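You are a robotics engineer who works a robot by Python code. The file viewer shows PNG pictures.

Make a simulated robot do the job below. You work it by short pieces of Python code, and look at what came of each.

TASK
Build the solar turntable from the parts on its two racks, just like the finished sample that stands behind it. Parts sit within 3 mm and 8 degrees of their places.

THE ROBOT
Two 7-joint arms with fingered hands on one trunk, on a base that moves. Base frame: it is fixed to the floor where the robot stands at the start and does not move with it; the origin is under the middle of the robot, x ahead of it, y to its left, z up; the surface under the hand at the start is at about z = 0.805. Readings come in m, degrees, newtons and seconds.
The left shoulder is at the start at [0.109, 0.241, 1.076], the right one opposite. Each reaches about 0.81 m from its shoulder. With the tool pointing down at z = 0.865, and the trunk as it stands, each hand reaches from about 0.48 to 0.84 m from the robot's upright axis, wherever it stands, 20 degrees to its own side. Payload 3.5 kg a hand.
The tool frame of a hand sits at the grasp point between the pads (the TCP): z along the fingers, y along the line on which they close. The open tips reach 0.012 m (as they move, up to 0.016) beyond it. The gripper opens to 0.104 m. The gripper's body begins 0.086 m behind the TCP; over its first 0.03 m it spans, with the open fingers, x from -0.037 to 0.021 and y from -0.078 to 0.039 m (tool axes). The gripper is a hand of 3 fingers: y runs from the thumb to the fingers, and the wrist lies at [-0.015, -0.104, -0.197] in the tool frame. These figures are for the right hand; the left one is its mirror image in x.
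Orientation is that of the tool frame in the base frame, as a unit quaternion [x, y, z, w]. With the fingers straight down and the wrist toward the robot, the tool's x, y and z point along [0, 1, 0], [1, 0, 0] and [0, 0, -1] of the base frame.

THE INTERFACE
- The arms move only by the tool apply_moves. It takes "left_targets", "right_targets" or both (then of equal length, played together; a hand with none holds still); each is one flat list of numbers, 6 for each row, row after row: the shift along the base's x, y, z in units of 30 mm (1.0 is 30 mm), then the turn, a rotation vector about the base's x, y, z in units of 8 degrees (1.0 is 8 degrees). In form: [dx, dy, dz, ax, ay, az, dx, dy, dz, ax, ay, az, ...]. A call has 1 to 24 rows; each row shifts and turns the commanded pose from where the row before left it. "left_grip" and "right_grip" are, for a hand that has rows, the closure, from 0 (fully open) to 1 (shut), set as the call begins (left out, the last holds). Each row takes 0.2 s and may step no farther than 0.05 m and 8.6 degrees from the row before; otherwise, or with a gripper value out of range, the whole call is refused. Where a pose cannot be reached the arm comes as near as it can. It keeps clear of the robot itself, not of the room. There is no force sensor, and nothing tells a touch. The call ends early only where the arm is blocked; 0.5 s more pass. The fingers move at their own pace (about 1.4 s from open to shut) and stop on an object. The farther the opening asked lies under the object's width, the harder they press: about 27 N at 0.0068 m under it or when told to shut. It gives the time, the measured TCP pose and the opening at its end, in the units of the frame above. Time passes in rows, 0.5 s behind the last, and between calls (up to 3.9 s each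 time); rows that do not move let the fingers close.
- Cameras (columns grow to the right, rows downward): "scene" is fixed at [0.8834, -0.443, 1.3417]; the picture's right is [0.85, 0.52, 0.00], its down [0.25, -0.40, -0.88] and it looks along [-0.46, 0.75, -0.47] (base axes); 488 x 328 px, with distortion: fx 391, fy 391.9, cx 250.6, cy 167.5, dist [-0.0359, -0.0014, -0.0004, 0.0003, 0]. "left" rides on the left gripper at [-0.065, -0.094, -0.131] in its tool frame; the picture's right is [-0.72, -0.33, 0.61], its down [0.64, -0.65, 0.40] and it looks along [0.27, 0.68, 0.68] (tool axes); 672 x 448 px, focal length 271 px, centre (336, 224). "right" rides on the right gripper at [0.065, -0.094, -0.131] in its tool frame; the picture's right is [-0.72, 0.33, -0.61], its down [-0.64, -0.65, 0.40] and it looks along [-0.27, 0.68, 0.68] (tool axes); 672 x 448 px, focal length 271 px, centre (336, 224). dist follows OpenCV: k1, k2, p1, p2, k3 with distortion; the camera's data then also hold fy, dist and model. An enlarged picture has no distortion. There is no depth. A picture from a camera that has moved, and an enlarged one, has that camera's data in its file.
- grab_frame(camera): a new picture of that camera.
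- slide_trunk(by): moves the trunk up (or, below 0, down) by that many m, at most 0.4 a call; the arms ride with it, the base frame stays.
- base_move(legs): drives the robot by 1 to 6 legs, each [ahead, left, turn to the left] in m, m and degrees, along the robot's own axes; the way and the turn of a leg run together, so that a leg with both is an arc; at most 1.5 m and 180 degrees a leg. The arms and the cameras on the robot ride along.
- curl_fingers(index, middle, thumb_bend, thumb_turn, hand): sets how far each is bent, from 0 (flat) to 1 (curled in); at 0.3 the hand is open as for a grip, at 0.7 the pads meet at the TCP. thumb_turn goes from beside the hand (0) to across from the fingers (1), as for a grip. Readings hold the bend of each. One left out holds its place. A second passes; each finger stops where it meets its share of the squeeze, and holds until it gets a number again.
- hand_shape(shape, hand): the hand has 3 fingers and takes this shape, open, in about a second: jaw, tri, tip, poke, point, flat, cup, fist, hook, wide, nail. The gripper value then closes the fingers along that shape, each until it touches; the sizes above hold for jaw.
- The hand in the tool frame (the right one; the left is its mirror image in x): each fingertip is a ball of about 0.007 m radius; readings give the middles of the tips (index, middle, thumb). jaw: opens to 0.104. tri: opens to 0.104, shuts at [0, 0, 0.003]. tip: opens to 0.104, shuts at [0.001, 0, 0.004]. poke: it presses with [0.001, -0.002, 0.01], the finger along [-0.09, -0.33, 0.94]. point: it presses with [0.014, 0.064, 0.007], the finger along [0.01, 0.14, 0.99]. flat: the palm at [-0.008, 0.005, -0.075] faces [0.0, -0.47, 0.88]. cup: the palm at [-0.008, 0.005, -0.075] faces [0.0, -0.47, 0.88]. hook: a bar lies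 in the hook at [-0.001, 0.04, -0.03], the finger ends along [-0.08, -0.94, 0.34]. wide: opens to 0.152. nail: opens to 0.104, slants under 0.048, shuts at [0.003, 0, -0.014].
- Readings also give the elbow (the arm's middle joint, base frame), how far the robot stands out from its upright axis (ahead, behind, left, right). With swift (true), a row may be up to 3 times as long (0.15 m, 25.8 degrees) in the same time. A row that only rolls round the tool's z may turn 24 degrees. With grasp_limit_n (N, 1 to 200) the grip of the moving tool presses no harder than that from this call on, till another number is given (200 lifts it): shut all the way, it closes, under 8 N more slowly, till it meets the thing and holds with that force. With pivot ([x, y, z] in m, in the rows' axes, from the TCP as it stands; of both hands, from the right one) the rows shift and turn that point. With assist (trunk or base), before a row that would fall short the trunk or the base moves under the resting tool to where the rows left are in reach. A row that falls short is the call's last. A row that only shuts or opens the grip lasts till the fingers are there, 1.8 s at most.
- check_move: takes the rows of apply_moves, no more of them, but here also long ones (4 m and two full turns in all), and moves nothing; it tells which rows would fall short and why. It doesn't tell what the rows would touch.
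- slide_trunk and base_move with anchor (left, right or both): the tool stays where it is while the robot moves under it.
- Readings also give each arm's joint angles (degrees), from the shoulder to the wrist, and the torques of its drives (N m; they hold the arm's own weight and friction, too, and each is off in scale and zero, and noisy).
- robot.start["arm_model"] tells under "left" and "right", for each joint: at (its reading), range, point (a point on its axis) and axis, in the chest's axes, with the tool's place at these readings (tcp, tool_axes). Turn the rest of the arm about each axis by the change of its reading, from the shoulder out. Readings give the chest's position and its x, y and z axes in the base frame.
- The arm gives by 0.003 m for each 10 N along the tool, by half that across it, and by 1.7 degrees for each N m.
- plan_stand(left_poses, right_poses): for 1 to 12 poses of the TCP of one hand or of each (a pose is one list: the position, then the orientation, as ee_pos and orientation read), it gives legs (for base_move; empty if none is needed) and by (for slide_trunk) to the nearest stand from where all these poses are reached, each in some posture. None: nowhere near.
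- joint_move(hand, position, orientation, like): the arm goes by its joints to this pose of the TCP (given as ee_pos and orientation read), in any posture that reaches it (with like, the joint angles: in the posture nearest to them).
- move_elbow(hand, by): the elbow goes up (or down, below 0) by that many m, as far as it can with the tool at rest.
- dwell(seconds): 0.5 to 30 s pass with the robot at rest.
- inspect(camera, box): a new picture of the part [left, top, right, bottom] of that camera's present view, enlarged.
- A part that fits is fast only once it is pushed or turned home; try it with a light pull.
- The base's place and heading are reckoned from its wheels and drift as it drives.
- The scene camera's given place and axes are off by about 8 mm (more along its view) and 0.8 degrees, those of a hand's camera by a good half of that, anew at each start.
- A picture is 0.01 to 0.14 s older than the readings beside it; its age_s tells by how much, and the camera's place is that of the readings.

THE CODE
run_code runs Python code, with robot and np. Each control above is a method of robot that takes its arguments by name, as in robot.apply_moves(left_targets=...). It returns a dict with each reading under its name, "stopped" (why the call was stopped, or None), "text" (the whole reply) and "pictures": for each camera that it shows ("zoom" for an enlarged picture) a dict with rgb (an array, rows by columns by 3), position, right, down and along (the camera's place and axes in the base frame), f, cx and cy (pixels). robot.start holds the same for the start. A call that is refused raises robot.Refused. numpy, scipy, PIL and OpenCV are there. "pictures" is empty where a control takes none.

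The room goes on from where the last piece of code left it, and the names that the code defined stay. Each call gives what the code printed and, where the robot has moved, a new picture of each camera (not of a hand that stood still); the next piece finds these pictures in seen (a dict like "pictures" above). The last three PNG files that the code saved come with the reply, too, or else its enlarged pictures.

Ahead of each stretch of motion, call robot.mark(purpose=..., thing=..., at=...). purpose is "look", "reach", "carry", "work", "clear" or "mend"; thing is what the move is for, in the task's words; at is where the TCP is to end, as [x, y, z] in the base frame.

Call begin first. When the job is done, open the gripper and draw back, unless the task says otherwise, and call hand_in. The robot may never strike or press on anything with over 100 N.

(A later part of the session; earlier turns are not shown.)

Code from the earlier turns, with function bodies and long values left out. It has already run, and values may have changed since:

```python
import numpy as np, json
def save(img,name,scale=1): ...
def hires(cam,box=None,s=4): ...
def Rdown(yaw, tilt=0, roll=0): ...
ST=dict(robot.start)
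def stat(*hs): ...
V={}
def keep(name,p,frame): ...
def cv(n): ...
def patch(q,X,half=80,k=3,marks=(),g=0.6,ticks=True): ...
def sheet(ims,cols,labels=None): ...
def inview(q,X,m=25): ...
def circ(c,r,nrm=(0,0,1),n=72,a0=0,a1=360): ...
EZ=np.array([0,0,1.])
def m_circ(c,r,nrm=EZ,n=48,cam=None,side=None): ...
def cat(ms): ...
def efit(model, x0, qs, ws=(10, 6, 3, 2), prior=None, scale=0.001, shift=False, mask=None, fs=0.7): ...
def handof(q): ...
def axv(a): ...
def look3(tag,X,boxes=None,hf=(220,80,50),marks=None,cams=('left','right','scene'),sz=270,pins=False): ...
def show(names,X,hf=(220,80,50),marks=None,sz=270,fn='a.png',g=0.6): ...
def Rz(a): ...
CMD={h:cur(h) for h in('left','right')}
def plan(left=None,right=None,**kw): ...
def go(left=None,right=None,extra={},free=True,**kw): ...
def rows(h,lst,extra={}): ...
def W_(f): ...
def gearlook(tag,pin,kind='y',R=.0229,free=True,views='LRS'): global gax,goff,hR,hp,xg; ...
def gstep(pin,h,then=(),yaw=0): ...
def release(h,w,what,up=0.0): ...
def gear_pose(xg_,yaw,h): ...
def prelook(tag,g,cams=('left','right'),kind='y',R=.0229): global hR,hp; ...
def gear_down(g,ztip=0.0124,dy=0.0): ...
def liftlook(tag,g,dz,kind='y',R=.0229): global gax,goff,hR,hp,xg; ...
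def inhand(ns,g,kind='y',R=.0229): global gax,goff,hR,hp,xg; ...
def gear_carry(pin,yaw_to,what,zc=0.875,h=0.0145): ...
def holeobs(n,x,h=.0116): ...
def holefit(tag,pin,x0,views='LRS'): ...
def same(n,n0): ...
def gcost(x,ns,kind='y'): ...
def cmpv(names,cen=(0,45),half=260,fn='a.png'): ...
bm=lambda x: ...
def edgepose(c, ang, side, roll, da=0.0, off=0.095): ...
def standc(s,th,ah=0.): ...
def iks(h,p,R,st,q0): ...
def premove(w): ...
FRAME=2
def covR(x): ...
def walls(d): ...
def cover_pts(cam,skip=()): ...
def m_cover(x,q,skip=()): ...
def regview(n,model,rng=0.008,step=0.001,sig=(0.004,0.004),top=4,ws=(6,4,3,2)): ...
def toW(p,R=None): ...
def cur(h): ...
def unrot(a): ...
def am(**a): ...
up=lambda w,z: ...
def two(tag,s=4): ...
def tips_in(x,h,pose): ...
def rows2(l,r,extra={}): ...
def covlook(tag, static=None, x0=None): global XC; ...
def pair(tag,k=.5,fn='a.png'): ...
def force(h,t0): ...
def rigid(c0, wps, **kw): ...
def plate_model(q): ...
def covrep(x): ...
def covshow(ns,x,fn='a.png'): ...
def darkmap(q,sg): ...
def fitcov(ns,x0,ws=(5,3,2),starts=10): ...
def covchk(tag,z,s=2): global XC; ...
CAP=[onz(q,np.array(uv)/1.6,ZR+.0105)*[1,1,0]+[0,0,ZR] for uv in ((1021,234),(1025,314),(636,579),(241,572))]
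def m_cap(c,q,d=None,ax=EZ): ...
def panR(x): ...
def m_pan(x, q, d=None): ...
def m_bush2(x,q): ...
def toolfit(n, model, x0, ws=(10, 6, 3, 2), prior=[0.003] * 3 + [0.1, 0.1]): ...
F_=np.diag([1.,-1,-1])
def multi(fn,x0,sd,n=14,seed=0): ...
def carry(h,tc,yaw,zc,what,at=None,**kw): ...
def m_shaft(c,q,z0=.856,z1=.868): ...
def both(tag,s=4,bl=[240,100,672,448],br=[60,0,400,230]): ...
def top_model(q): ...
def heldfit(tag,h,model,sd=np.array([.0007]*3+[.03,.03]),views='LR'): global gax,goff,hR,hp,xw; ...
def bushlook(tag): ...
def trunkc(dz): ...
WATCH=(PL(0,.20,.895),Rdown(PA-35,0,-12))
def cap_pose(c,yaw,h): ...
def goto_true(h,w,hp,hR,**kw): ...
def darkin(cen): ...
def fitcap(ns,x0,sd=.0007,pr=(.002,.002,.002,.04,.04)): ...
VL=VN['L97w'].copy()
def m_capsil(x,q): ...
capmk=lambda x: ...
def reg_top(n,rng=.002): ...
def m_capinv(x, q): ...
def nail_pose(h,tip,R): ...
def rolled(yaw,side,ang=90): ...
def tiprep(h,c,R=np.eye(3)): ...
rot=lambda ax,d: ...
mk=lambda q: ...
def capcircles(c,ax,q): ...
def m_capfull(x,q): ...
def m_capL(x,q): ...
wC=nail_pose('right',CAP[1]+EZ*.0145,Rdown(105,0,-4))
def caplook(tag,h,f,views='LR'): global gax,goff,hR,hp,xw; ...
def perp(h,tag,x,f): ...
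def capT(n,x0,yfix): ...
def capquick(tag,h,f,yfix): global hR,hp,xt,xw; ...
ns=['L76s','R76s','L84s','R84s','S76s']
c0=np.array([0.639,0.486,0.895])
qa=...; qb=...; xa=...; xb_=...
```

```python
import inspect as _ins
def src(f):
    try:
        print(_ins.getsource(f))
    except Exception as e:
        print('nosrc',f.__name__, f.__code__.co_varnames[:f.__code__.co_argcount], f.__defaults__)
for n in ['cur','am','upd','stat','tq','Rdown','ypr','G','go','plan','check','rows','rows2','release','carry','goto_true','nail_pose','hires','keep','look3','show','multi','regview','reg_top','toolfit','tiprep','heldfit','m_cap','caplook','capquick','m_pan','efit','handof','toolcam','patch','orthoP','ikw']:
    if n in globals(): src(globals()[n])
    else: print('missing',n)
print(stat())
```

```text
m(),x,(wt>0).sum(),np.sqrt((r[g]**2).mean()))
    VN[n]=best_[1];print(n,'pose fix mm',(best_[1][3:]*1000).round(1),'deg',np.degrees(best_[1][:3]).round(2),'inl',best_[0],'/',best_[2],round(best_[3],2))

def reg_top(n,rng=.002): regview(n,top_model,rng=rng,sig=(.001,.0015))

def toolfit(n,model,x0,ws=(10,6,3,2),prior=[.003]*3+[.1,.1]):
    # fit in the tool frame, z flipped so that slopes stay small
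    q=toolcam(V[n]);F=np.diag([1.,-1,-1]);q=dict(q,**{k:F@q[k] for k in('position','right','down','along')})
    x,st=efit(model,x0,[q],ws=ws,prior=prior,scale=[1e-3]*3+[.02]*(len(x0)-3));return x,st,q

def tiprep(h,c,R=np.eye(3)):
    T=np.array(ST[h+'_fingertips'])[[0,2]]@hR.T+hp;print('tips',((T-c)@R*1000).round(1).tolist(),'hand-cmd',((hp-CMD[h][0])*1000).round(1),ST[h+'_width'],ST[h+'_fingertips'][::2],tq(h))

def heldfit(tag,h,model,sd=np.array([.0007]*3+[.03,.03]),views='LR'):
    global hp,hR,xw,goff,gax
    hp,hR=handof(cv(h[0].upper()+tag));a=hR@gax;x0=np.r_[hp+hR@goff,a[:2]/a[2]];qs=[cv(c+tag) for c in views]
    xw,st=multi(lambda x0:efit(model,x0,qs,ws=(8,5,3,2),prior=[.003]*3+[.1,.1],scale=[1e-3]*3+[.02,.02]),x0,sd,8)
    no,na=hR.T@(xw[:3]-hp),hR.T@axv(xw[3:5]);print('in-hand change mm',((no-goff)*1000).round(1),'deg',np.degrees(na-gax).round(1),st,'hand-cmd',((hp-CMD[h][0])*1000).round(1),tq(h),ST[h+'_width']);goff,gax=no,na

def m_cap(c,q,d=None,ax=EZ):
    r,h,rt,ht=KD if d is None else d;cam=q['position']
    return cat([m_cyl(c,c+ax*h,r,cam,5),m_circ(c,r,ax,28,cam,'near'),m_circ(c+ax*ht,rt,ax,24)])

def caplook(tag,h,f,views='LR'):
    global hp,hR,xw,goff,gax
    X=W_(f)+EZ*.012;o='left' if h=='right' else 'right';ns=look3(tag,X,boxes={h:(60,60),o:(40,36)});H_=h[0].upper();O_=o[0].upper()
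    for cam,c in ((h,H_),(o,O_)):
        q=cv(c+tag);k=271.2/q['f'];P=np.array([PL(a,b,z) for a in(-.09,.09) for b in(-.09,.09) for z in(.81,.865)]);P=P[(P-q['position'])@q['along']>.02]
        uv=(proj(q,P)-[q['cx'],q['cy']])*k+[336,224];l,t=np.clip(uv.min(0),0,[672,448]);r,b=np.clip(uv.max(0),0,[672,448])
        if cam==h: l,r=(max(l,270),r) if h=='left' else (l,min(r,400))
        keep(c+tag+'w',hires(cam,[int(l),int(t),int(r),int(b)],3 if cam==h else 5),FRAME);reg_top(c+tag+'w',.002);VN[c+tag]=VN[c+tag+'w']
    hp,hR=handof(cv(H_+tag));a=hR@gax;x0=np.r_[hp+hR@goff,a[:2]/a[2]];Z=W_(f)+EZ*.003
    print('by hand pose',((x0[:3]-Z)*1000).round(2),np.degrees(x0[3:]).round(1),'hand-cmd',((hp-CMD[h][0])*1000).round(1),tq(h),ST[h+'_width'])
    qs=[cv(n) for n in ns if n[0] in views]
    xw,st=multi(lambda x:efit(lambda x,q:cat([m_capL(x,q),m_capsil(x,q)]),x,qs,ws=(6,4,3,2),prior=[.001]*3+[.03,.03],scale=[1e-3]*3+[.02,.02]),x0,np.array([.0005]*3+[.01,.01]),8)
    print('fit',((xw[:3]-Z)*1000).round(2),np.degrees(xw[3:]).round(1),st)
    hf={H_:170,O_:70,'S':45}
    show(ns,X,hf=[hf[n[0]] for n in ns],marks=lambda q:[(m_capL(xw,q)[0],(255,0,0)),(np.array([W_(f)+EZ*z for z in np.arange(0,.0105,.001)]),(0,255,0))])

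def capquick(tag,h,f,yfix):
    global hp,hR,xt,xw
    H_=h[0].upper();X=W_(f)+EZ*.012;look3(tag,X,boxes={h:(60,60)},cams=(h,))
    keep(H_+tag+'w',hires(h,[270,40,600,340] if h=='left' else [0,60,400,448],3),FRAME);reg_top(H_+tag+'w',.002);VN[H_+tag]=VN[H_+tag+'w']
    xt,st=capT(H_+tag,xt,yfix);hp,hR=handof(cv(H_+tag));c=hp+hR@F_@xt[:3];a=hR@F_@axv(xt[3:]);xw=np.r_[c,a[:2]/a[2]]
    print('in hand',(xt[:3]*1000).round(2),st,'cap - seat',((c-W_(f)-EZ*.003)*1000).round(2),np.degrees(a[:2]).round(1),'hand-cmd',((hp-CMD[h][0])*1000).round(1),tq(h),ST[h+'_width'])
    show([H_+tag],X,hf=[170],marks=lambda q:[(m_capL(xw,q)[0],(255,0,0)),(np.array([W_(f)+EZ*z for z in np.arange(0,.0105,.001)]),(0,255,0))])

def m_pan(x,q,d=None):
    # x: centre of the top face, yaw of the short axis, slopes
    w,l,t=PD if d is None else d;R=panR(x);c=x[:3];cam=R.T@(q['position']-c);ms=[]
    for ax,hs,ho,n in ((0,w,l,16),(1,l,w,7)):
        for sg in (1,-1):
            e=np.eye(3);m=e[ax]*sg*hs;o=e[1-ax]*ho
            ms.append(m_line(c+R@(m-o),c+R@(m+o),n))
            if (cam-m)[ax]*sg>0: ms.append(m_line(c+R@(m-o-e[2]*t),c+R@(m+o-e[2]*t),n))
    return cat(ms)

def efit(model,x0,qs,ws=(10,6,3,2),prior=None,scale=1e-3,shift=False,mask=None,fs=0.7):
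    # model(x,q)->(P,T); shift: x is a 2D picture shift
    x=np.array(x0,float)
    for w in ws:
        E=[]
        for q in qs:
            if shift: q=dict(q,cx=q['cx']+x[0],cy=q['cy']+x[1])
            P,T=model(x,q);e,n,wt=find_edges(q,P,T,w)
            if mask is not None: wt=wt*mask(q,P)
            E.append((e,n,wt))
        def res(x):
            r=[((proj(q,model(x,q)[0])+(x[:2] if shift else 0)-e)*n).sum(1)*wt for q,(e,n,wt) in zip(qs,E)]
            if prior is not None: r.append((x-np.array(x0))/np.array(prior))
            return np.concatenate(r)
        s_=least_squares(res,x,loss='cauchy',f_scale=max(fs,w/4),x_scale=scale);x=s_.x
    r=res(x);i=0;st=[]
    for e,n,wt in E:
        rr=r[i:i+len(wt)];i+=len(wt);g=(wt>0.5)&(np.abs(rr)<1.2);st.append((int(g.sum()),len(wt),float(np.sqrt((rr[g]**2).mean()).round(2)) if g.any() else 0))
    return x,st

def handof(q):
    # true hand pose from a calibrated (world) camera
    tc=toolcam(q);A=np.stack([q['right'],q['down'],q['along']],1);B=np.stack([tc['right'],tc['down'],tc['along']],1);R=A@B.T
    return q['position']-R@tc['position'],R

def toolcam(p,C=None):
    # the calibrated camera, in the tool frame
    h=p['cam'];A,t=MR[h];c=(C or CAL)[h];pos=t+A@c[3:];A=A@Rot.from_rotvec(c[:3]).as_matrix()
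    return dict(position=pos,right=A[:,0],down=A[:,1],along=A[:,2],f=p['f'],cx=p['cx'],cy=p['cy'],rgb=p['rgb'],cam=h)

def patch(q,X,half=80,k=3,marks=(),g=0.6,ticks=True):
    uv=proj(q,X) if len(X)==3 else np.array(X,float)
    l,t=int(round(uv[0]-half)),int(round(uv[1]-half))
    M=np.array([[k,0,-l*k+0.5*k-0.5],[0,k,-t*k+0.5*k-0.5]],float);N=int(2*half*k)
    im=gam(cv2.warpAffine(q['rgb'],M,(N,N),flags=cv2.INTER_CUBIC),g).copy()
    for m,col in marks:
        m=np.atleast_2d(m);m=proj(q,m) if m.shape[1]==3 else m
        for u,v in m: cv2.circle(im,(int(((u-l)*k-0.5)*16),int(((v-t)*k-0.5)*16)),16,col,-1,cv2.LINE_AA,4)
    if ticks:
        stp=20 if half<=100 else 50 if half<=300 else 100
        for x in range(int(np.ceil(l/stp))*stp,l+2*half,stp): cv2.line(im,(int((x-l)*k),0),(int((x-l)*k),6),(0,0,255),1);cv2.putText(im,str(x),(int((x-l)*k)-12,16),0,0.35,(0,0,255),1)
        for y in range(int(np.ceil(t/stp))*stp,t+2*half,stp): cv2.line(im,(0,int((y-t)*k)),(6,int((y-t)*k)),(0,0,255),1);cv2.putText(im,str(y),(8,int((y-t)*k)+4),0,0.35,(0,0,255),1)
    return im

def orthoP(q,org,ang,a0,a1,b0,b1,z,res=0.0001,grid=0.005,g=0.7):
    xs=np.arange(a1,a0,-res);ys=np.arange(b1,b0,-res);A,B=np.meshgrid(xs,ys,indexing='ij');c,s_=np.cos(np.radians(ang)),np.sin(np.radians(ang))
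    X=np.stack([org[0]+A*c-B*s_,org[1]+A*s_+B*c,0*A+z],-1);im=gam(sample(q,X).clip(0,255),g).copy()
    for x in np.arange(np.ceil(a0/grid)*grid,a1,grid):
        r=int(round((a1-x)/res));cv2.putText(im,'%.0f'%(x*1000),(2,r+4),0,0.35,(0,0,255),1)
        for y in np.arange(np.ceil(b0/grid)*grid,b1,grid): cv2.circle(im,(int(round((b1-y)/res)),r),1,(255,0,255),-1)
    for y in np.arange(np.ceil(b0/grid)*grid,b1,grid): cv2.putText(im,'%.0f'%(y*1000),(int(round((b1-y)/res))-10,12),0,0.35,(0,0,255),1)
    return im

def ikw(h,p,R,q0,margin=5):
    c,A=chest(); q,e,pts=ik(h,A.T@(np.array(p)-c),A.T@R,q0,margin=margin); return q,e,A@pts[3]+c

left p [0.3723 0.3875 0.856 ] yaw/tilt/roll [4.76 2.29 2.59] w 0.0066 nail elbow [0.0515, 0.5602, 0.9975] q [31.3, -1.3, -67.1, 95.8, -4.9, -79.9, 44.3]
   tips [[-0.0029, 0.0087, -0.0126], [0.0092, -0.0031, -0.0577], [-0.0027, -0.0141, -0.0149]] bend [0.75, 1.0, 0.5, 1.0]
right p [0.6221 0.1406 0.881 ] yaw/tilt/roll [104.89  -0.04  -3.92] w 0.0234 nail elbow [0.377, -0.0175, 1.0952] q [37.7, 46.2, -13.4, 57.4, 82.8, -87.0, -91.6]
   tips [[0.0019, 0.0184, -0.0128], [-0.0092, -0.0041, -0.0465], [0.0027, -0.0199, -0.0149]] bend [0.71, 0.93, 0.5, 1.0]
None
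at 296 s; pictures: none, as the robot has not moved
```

```python
robot.mark(purpose='work',thing='black cap',at=list(map(float,cur('left')[0]-[0,0,.001])))
rows('left',[(0,0,-.0012),(0,0,-.0013)])
capquick('112','left','P1',.0019)
```

```text
L112w pose fix mm [ 0.7 -1.4 -1.3] deg [-0.05 -0.04 -0.02] inl 448 / 557 0.45
in hand [-5.35  1.9   0.75] [(95, 132, 0.46)] cap - seat [-0.02 -0.05  0.6 ] [-1.2 -1.3] hand-cmd [-0.3 -2.8  6.8] [ 4.29 -2.67  0.46  0.5   0.2   0.51  0.13] 0.0068
at 296 s; pictures: scene, a.png
```

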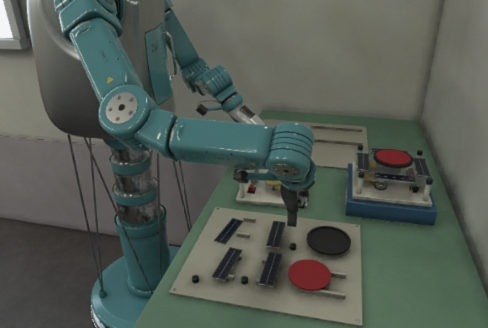

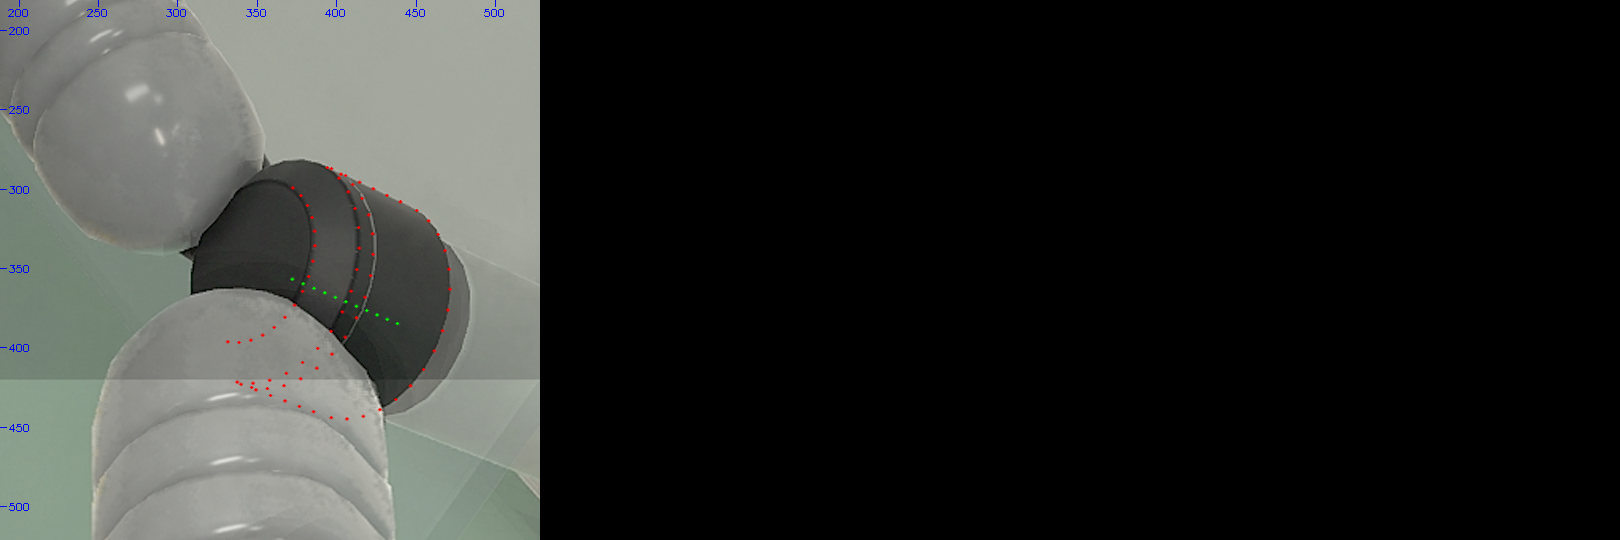

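```python
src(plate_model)
print([n for n in V if n[1:4] in('107','108','109','110','111','112')])
X=W_('P1')+EZ*.003
def mk(q):
    return [(m_circ(W_('P1'),.006,EZ,40,q['position'],'near')[0],(0,255,0)),(m_circ(X,.007,EZ,40,q['position'],'near')[0],(255,0,0))]
ns=[n for n in ('L110','L111','L112') if n in V]
show(ns,X,hf=[100]*3,marks=mk,g=0.55)
```

```text
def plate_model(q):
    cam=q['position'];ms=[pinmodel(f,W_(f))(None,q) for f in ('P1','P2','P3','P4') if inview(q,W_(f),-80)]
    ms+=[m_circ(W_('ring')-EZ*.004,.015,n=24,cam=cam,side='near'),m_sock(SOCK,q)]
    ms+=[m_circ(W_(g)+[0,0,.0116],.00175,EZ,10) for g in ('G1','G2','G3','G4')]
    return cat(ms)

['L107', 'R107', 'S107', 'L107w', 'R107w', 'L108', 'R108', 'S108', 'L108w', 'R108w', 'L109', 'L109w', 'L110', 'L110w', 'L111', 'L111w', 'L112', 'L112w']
at 296 s; pictures: a.png
```

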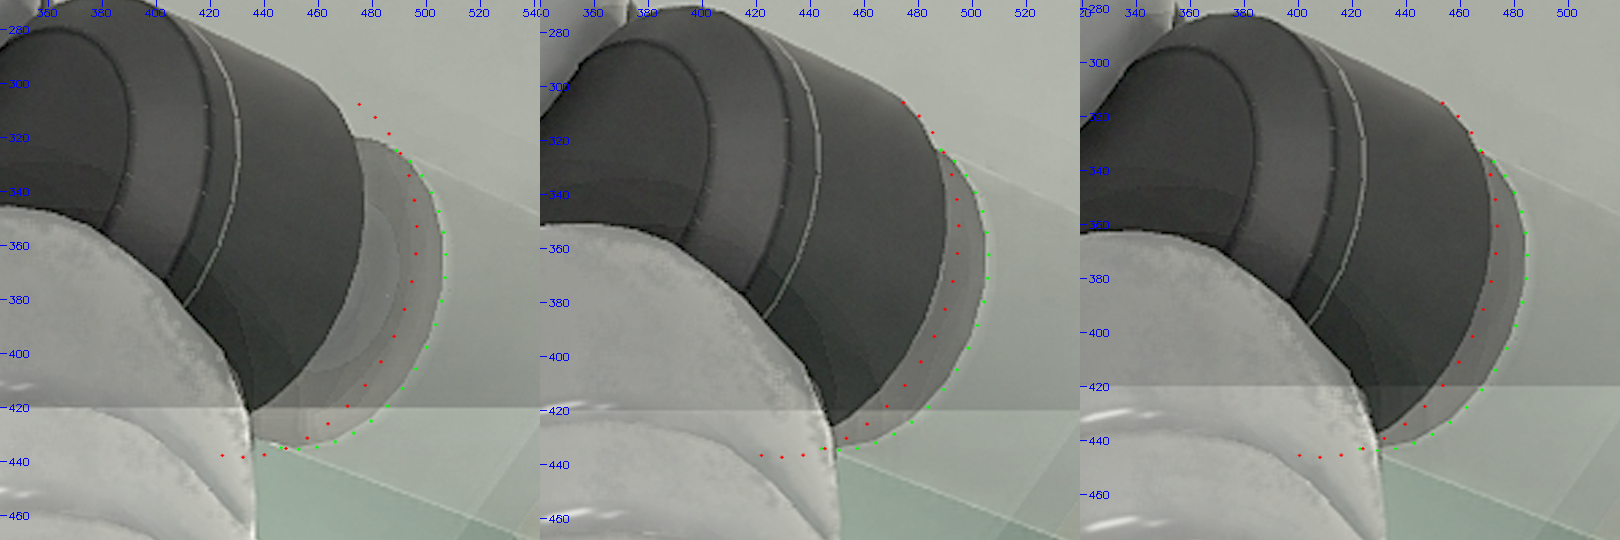

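```python
robot.mark(purpose='work',thing='black cap',at=list(map(float,cur('left')[0]+[0,0,.001])))
rows('left',[(0,0,.003),(0,0,.003),(0,0,.0022)])
capquick('113','left','P1',.0019)
show(['L111','L112','L113'],X,hf=[100]*3,marks=mk,g=0.55,fn='b.png')
```

```text
L113w pose fix mm [ 0.2 -1.4  0.3] deg [-0.03 -0.1   0.01] inl 445 / 553 0.45
in hand [-5.46  1.9   0.54] [(90, 132, 0.47)] cap - seat [-0.1  -0.1   0.68] [-1.3 -1.3] hand-cmd [-0.4 -2.7 -1.1] [ 8.87 -5.86  2.39  4.98 -0.35  0.2  -0.01] 0.0059
at 297 s; pictures: scene, a.png, b.png
```

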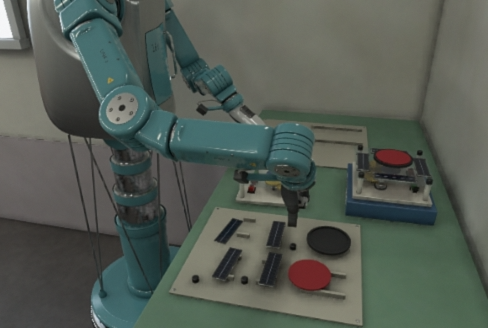

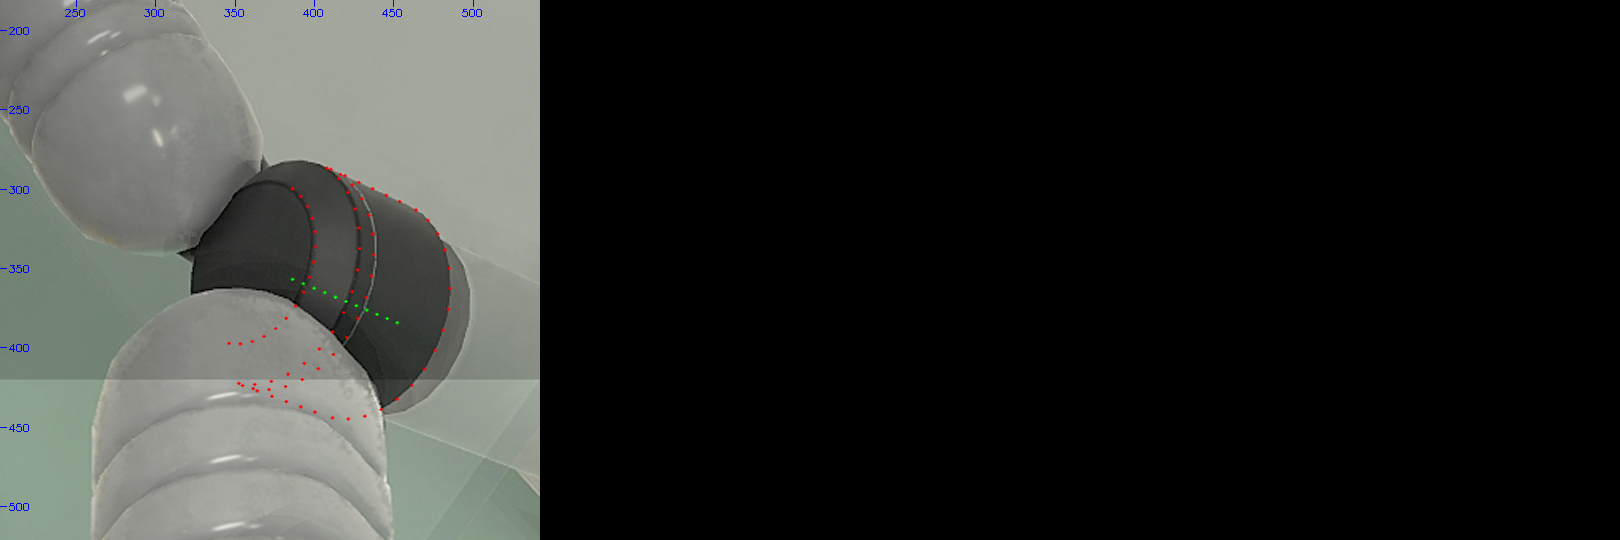

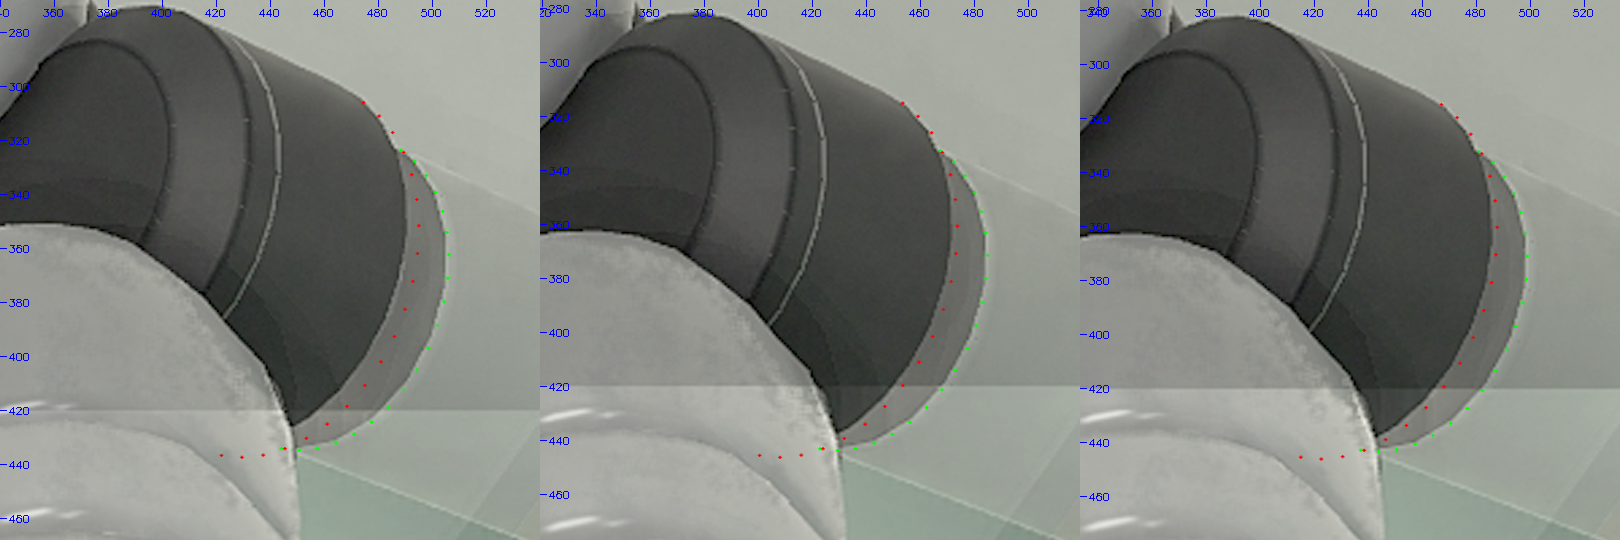

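```python
rows('left',[(0,0,.0012)])
capquick('114','left','P1',.0019)
show(['L112','L113','L114'],X,hf=[100]*3,marks=mk,g=0.55,fn='b.png')
print(cur('left')[0],CMD['left'][0])
```

```text
L114w pose fix mm [-1.2 -1.1 -2.6] deg [-0.28 -0.59  0.2 ] inl 456 / 555 0.46
in hand [-5.41  1.9   0.  ] [(80, 132, 0.42)] cap - seat [-0.06 -0.08  0.64] [-1.5 -1.1] hand-cmd [-0.4 -2.8 -1.8] [ 8.9  -5.85  2.49  5.98 -0.46  0.37 -0.02] 0.0055
[0.3722 0.3886 0.8577] [0.372  0.3889 0.8577]
at 298 s; pictures: scene, a.png, b.png
```

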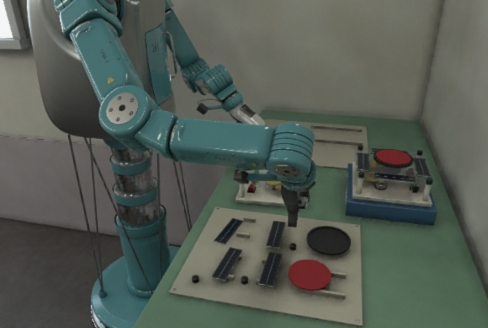

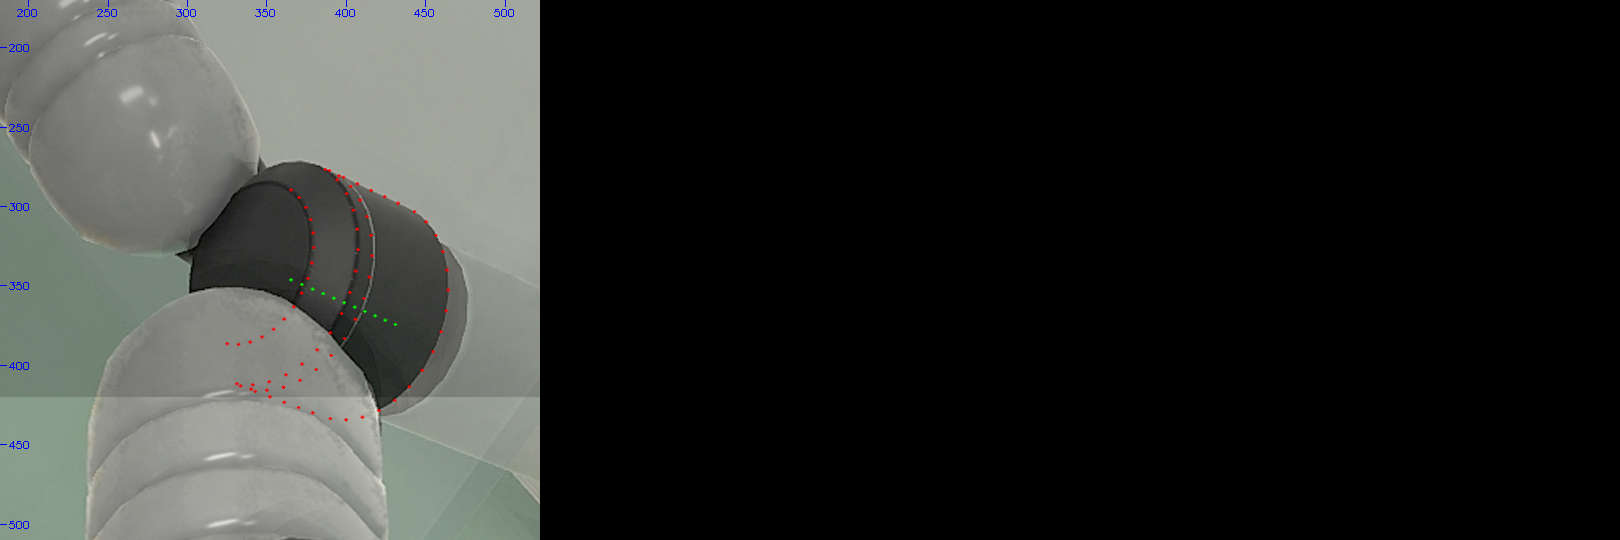

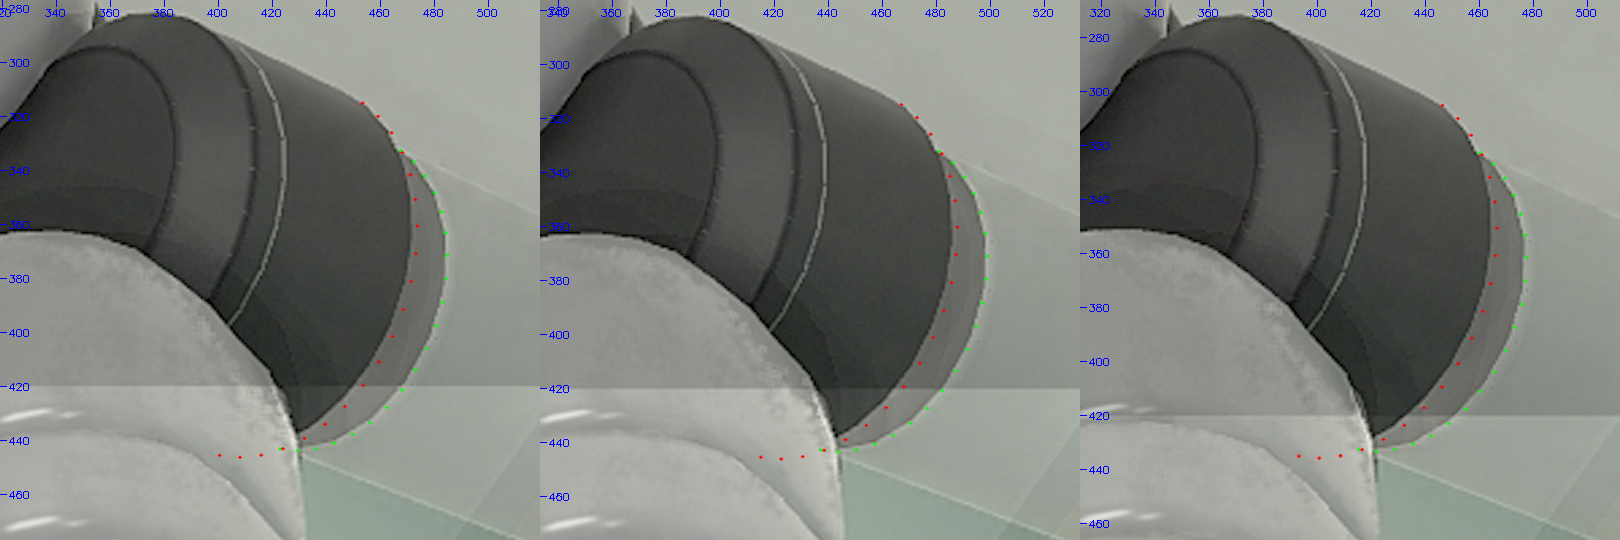

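```python
rows('left',[(0,0,-.0024)])
release('left',0.024,'black cap')
stat('left')
ns=look3('115',CAP[1]+EZ*.005,boxes={'right':(40,40)},cams=('right','scene'))
show(ns,CAP[1]+EZ*.005,hf=[120,60],marks=lambda q:[(m_cap(CAP[1],q)[0],(255,0,0))])
print(wC)
```

```text
left p [0.3731 0.3864 0.8564] yaw/tilt/roll [5.   2.06 2.67] w 0.024 nail elbow [0.0496, 0.5581, 0.9935] q [31.3, -1.3, -66.9, 96.2, -4.8, -80.7, 44.0]
   tips [[-0.0019, 0.0187, -0.0139], [0.0085, -0.0046, -0.0475], [-0.0023, -0.0202, -0.0144]] bend [0.71, 0.93, 0.5, 1.0]
(array([0.6227, 0.141 , 0.804 ]), array([[-0.9636, -0.2588,  0.0674],
       [-0.2582,  0.9659,  0.0181],
       [-0.0698,  0.    , -0.9976]]))
at 300 s; pictures: scene, left, a.png
```

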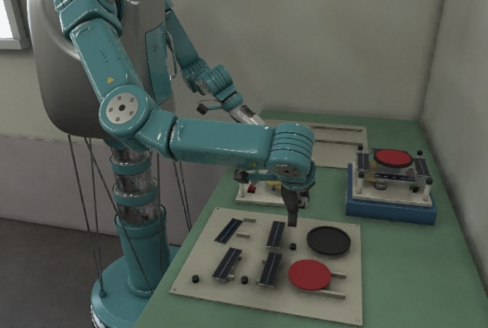

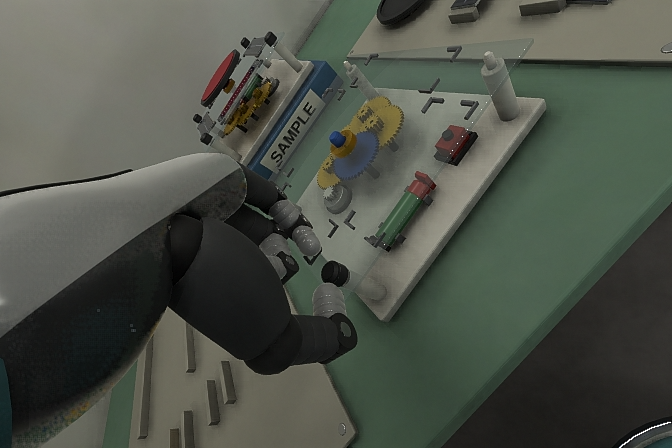

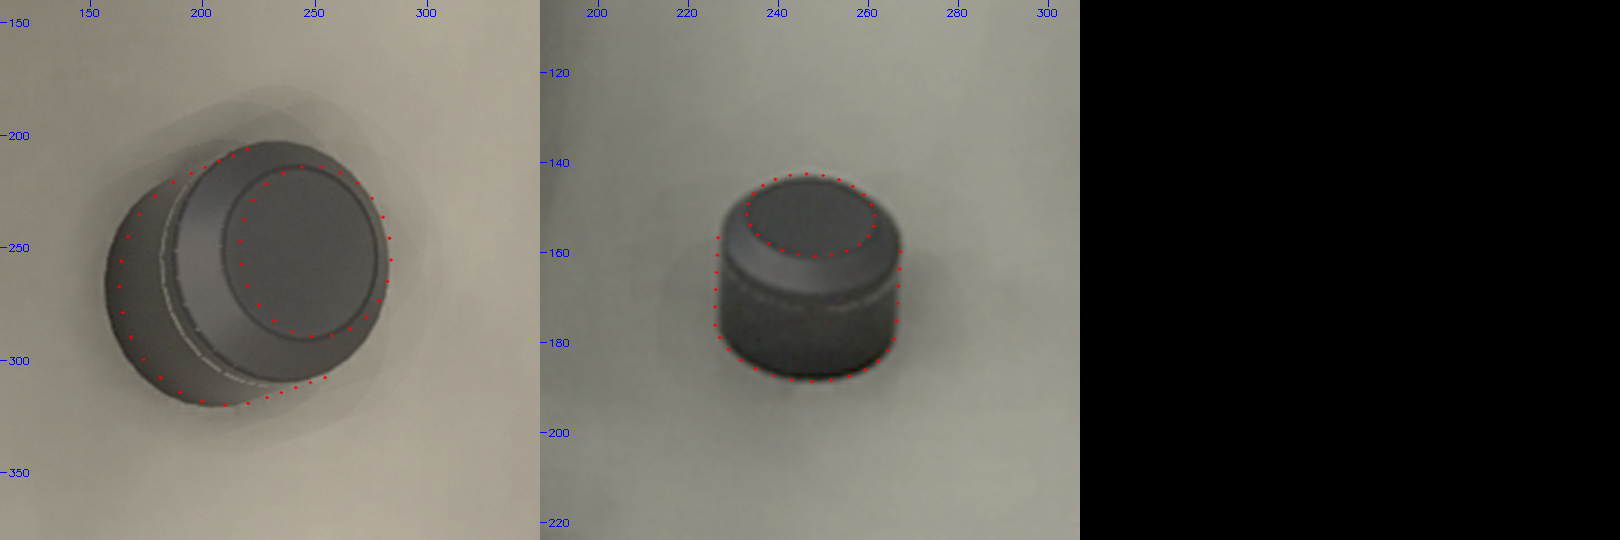

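```python
def fitcap(n,c0):
    md=lambda x,q:(lambda z:cat([m_capL(z,q),m_capsil(z,q)]))(np.r_[x[:2],c0[2],0,0])
    x,st=multi(lambda x:efit(md,x,[cv(n)],ws=(10,6,3,2),prior=[.003,.003]),c0[:2],np.array([.0007,.0007]),8)
    print('cap fit',((x-c0[:2])*1000).round(2),st);return np.r_[x,c0[2]]
c1=fitcap('R115',CAP[1])
hp,hR=handof(cv('R115'));print('hand-cmd',((hp-CMD['right'][0])*1000).round(1))
wC=nail_pose('right',c1+EZ*.0145,Rdown(105,0,-4))
pl,Rl=CMD['left']
robot.mark(purpose='reach',thing='black cap',at=list(map(float,wC[0])))
dlt=CMD['right'][0]-hp
a,n=plan(left=[(pl+[0,0,.04],Rl),WATCH],right=[(wC[0]+dlt+[0,0,.02],wC[1]),(wC[0]+dlt,wC[1])],acc=.012,vend=.004)
print(n,robot.check_move(**unrot(a))['text'])
```

```text
cap fit [-0.53 -0.83] [(100, 132, 0.6)]
hand-cmd [ 0.5 -1.7  0.6]
9 every row is in reach
left fingertips at the last pose, as now bent (base frame): [[0.411, 0.518, 0.91], [0.393, 0.541, 0.94], [0.373, 0.527, 0.911]]
right fingertips at the last pose, as now bent (base frame): [[0.615, 0.157, 0.816], [0.629, 0.136, 0.85], [0.625, 0.119, 0.818]]
at 300 s; pictures: scene
```

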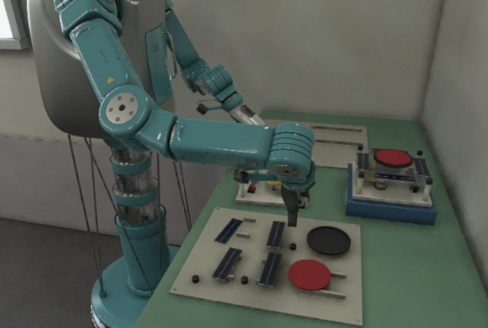

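```python
go(left=[(pl+[0,0,.04],Rl),WATCH],right=[(wC[0]+dlt+[0,0,.02],wC[1]),(wC[0]+dlt,wC[1])],acc=.012,vend=.004,free=False)
ns=look3('116',CAP[1]+EZ*.005,boxes={'right':(50,50)},cams=('right','scene'))
c1b=fitcap('R116',c1);hp,hR=handof(cv('R116'));tiprep('right',c1b,Rz(105))
show(ns,CAP[1]+EZ*.008,hf=[200,60],marks=lambda q:[(m_cap(c1b,q)[0],(255,0,0))])
```

```text
left 9 rows; err mm [ 0.2 -2.2  0.8] deg [0.25 0.12 0.39] w 0.024 elbow uv [0.255 0.62  1.033] tq [10.96, -0.93, 3.3, 4.05]
right 9 rows; err mm [ 0.8 -1.2 -0.4] deg [ 0.05  0.08 -0.11] w 0.0234 elbow uv [ 0.371 -0.106  1.084] tq [11.4, 6.76, 1.76, 3.32]
cap fit [ 0.52 -0.03] [(64, 132, 0.59)]
tips [[19.8, -1.8, 11.5], [-18.5, -0.9, 13.5]] hand-cmd [ 1.9 -1.2 -0.6] 0.0234 [[0.0019, 0.0184, -0.0128], [0.0027, -0.0199, -0.0149]] [11.4   6.76  1.76  3.32  0.53  0.13 -0.07]
at 303 s; pictures: scene, right, left, a.png
```

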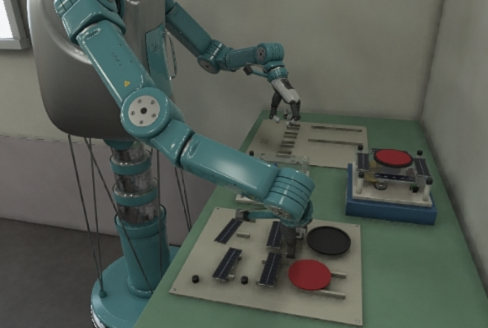

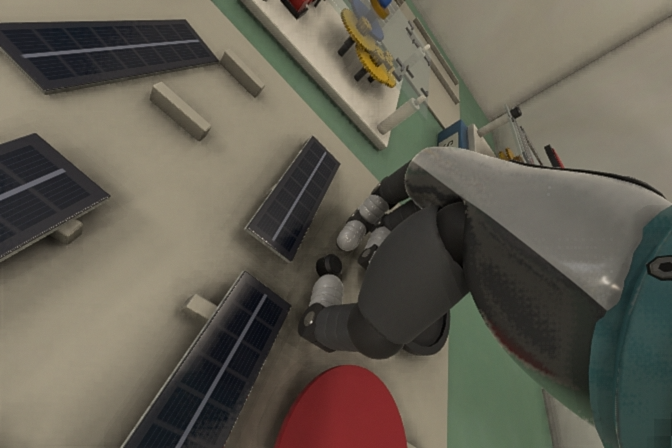

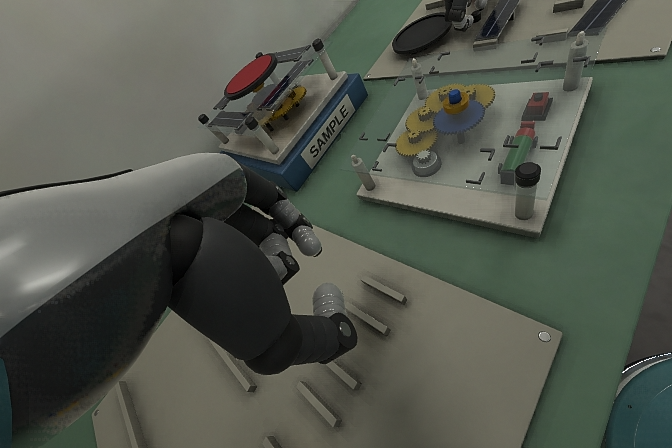

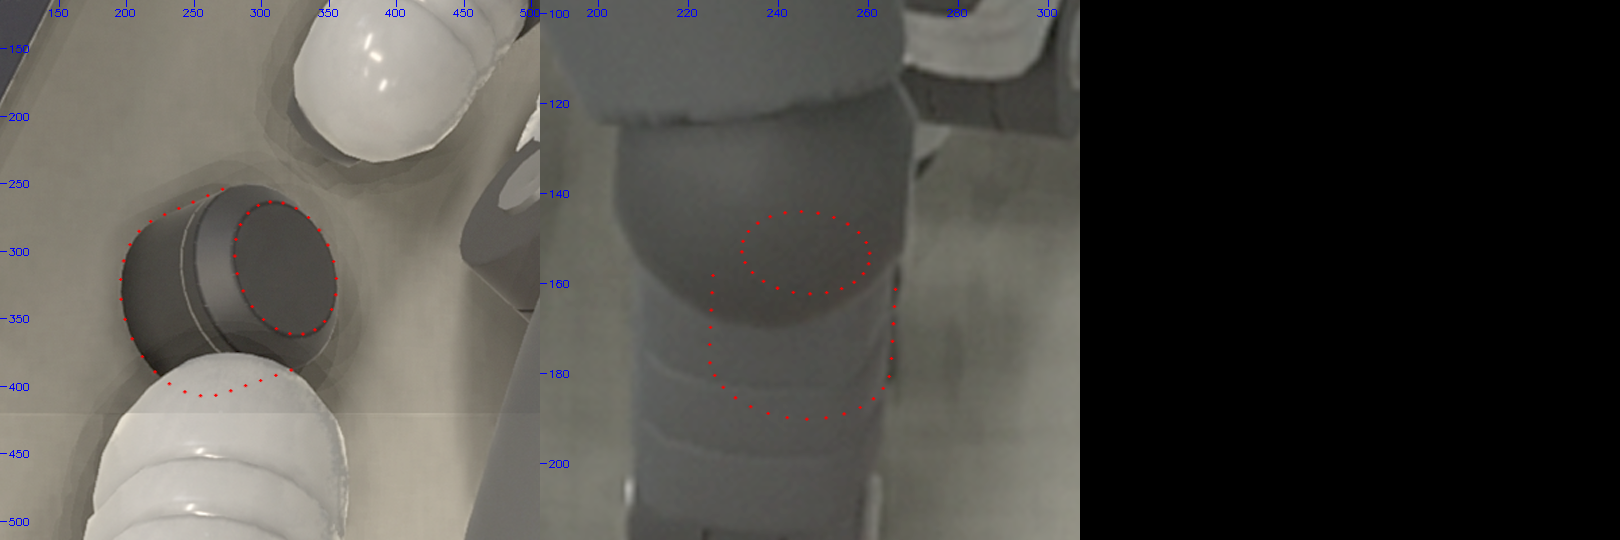

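```python
robot.mark(purpose='reach',thing='black cap',at=list(map(float,CMD['right'][0])))
rows('right',[(0,0,0)],extra={'right_grip':1.0,'grasp_limit_n':8})
stat('right')
ns=look3('117',CAP[1]+EZ*.008,boxes={'right':(50,50)},cams=('right',))
c1c=fitcap('R117',c1b);hp,hR=handof(cv('R117'));tiprep('right',c1c,Rz(105))
show(ns,CAP[1]+EZ*.008,hf=[170],marks=lambda q:[(m_cap(c1b,q)[0],(255,0,0))])
```

```text
right p [0.6229 0.142  0.8041] yaw/tilt/roll [104.89   0.07  -3.94] w 0.0078 nail elbow [0.3856, 0.0206, 1.0843] q [41.5, 39.2, -15.8, 38.0, 79.6, -80.8, -105.8]
   tips [[0.0031, 0.0099, -0.0133], [-0.0089, -0.0036, -0.0499], [0.0022, -0.0132, -0.0149]] bend [0.74, 0.95, 0.5, 1.0]
cap fit [-0.78 -0.65] [(59, 132, 0.66)]
tips [[11.9, -0.7, 12.2], [-11.2, -1.4, 13.9]] hand-cmd [ 1.1 -1.3 -0.3] 0.0078 [[0.0031, 0.0099, -0.0133], [0.0022, -0.0132, -0.0149]] [10.97  6.35  1.56  3.27  0.48  0.07 -0.05]
at 305 s; pictures: scene, right, a.png
```

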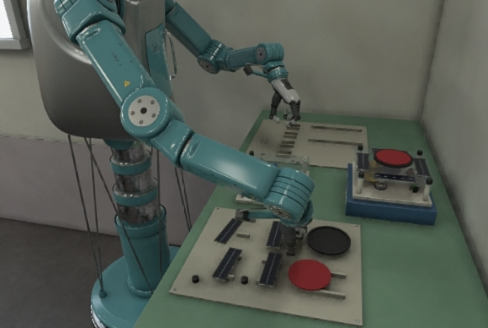

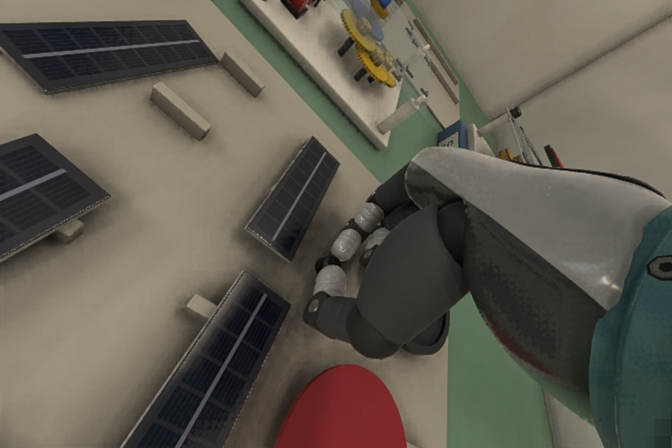

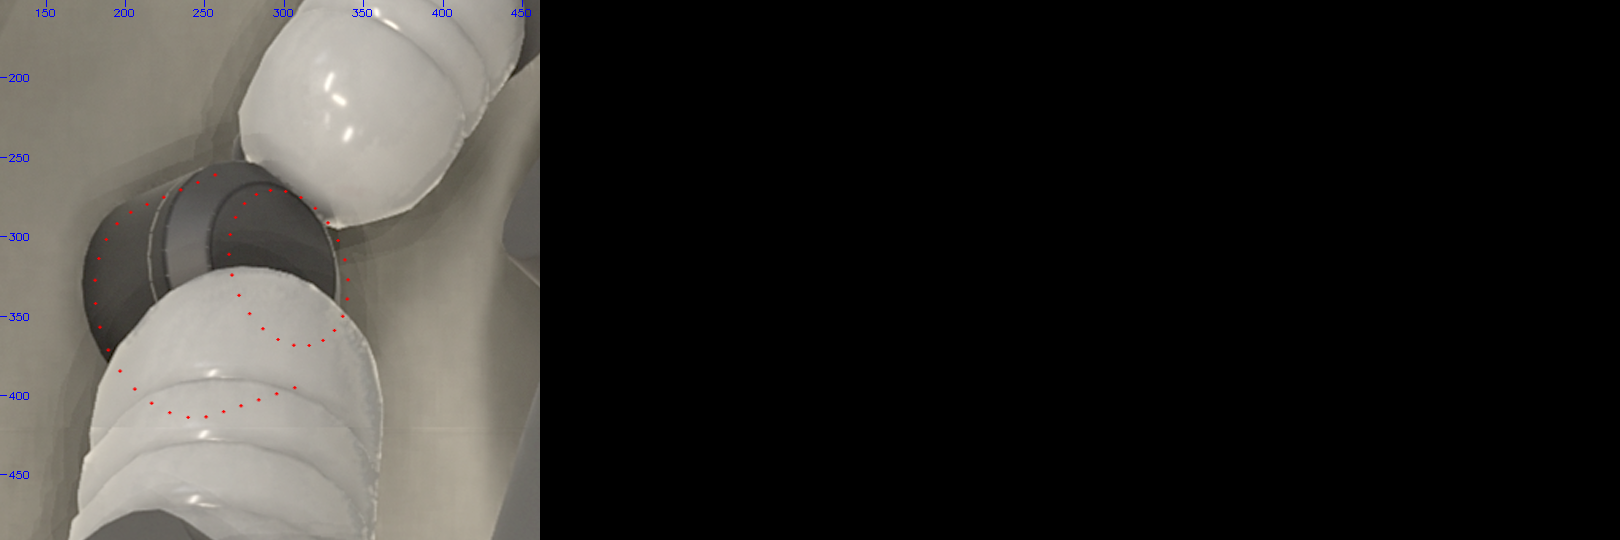

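```python
goff=hR.T@(c1c-hp);gax=hR.T@EZ;print(goff,gax)
wP=carry_target=W_('P2')+EZ*(.003+.014)
robot.mark(purpose='carry',thing='black cap',at=list(map(float,W_('P2')+EZ*.003)))
rows('right',[(0,0,.004),(0,0,.008),(0,0,.010),(0,0,.012)])
hp,hR=cur('right')
look3('118',hp+hR@goff+EZ*.005,boxes={'right':(50,50)},cams=('right',))
xt0=np.r_[F_@goff,(F_@gax)[:2]/(F_@gax)[2]];print(xt0)
xt,st=capT('R118',xt0,xt0[1]);print(xt,st,ST['right_width'])
hp,hR=handof(cv('R118'));c=hp+hR@F_@xt[:3];a=hR@F_@axv(xt[3:]);xw=np.r_[c,a[:2]/a[2]]
show(['R118'],c+EZ*.006,hf=[170],marks=lambda q:[(m_capL(xw,q)[0],(255,0,0))])
keep('L118w',hires('left',[330,20,620,260],4),FRAME);reg_top('L118w',.003);print(VL)
```

```text
[ 0.0046 -0.002  -0.0012] [-0.0686 -0.0008 -0.9976]
[ 0.0046  0.002   0.0012 -0.0687  0.0008]
[ 0.0046  0.002   0.0005 -0.0425  0.0051] [(60, 132, 0.41)] 0.0063
L118w pose fix mm [ 0.5 -0.6 -0.2] deg [-0.1   0.01  0.28] inl 506 / 619 0.41
[-0.0005  0.0001 -0.0009  0.0006 -0.0003 -0.0003]
at 306 s; pictures: scene, right, a.png
```

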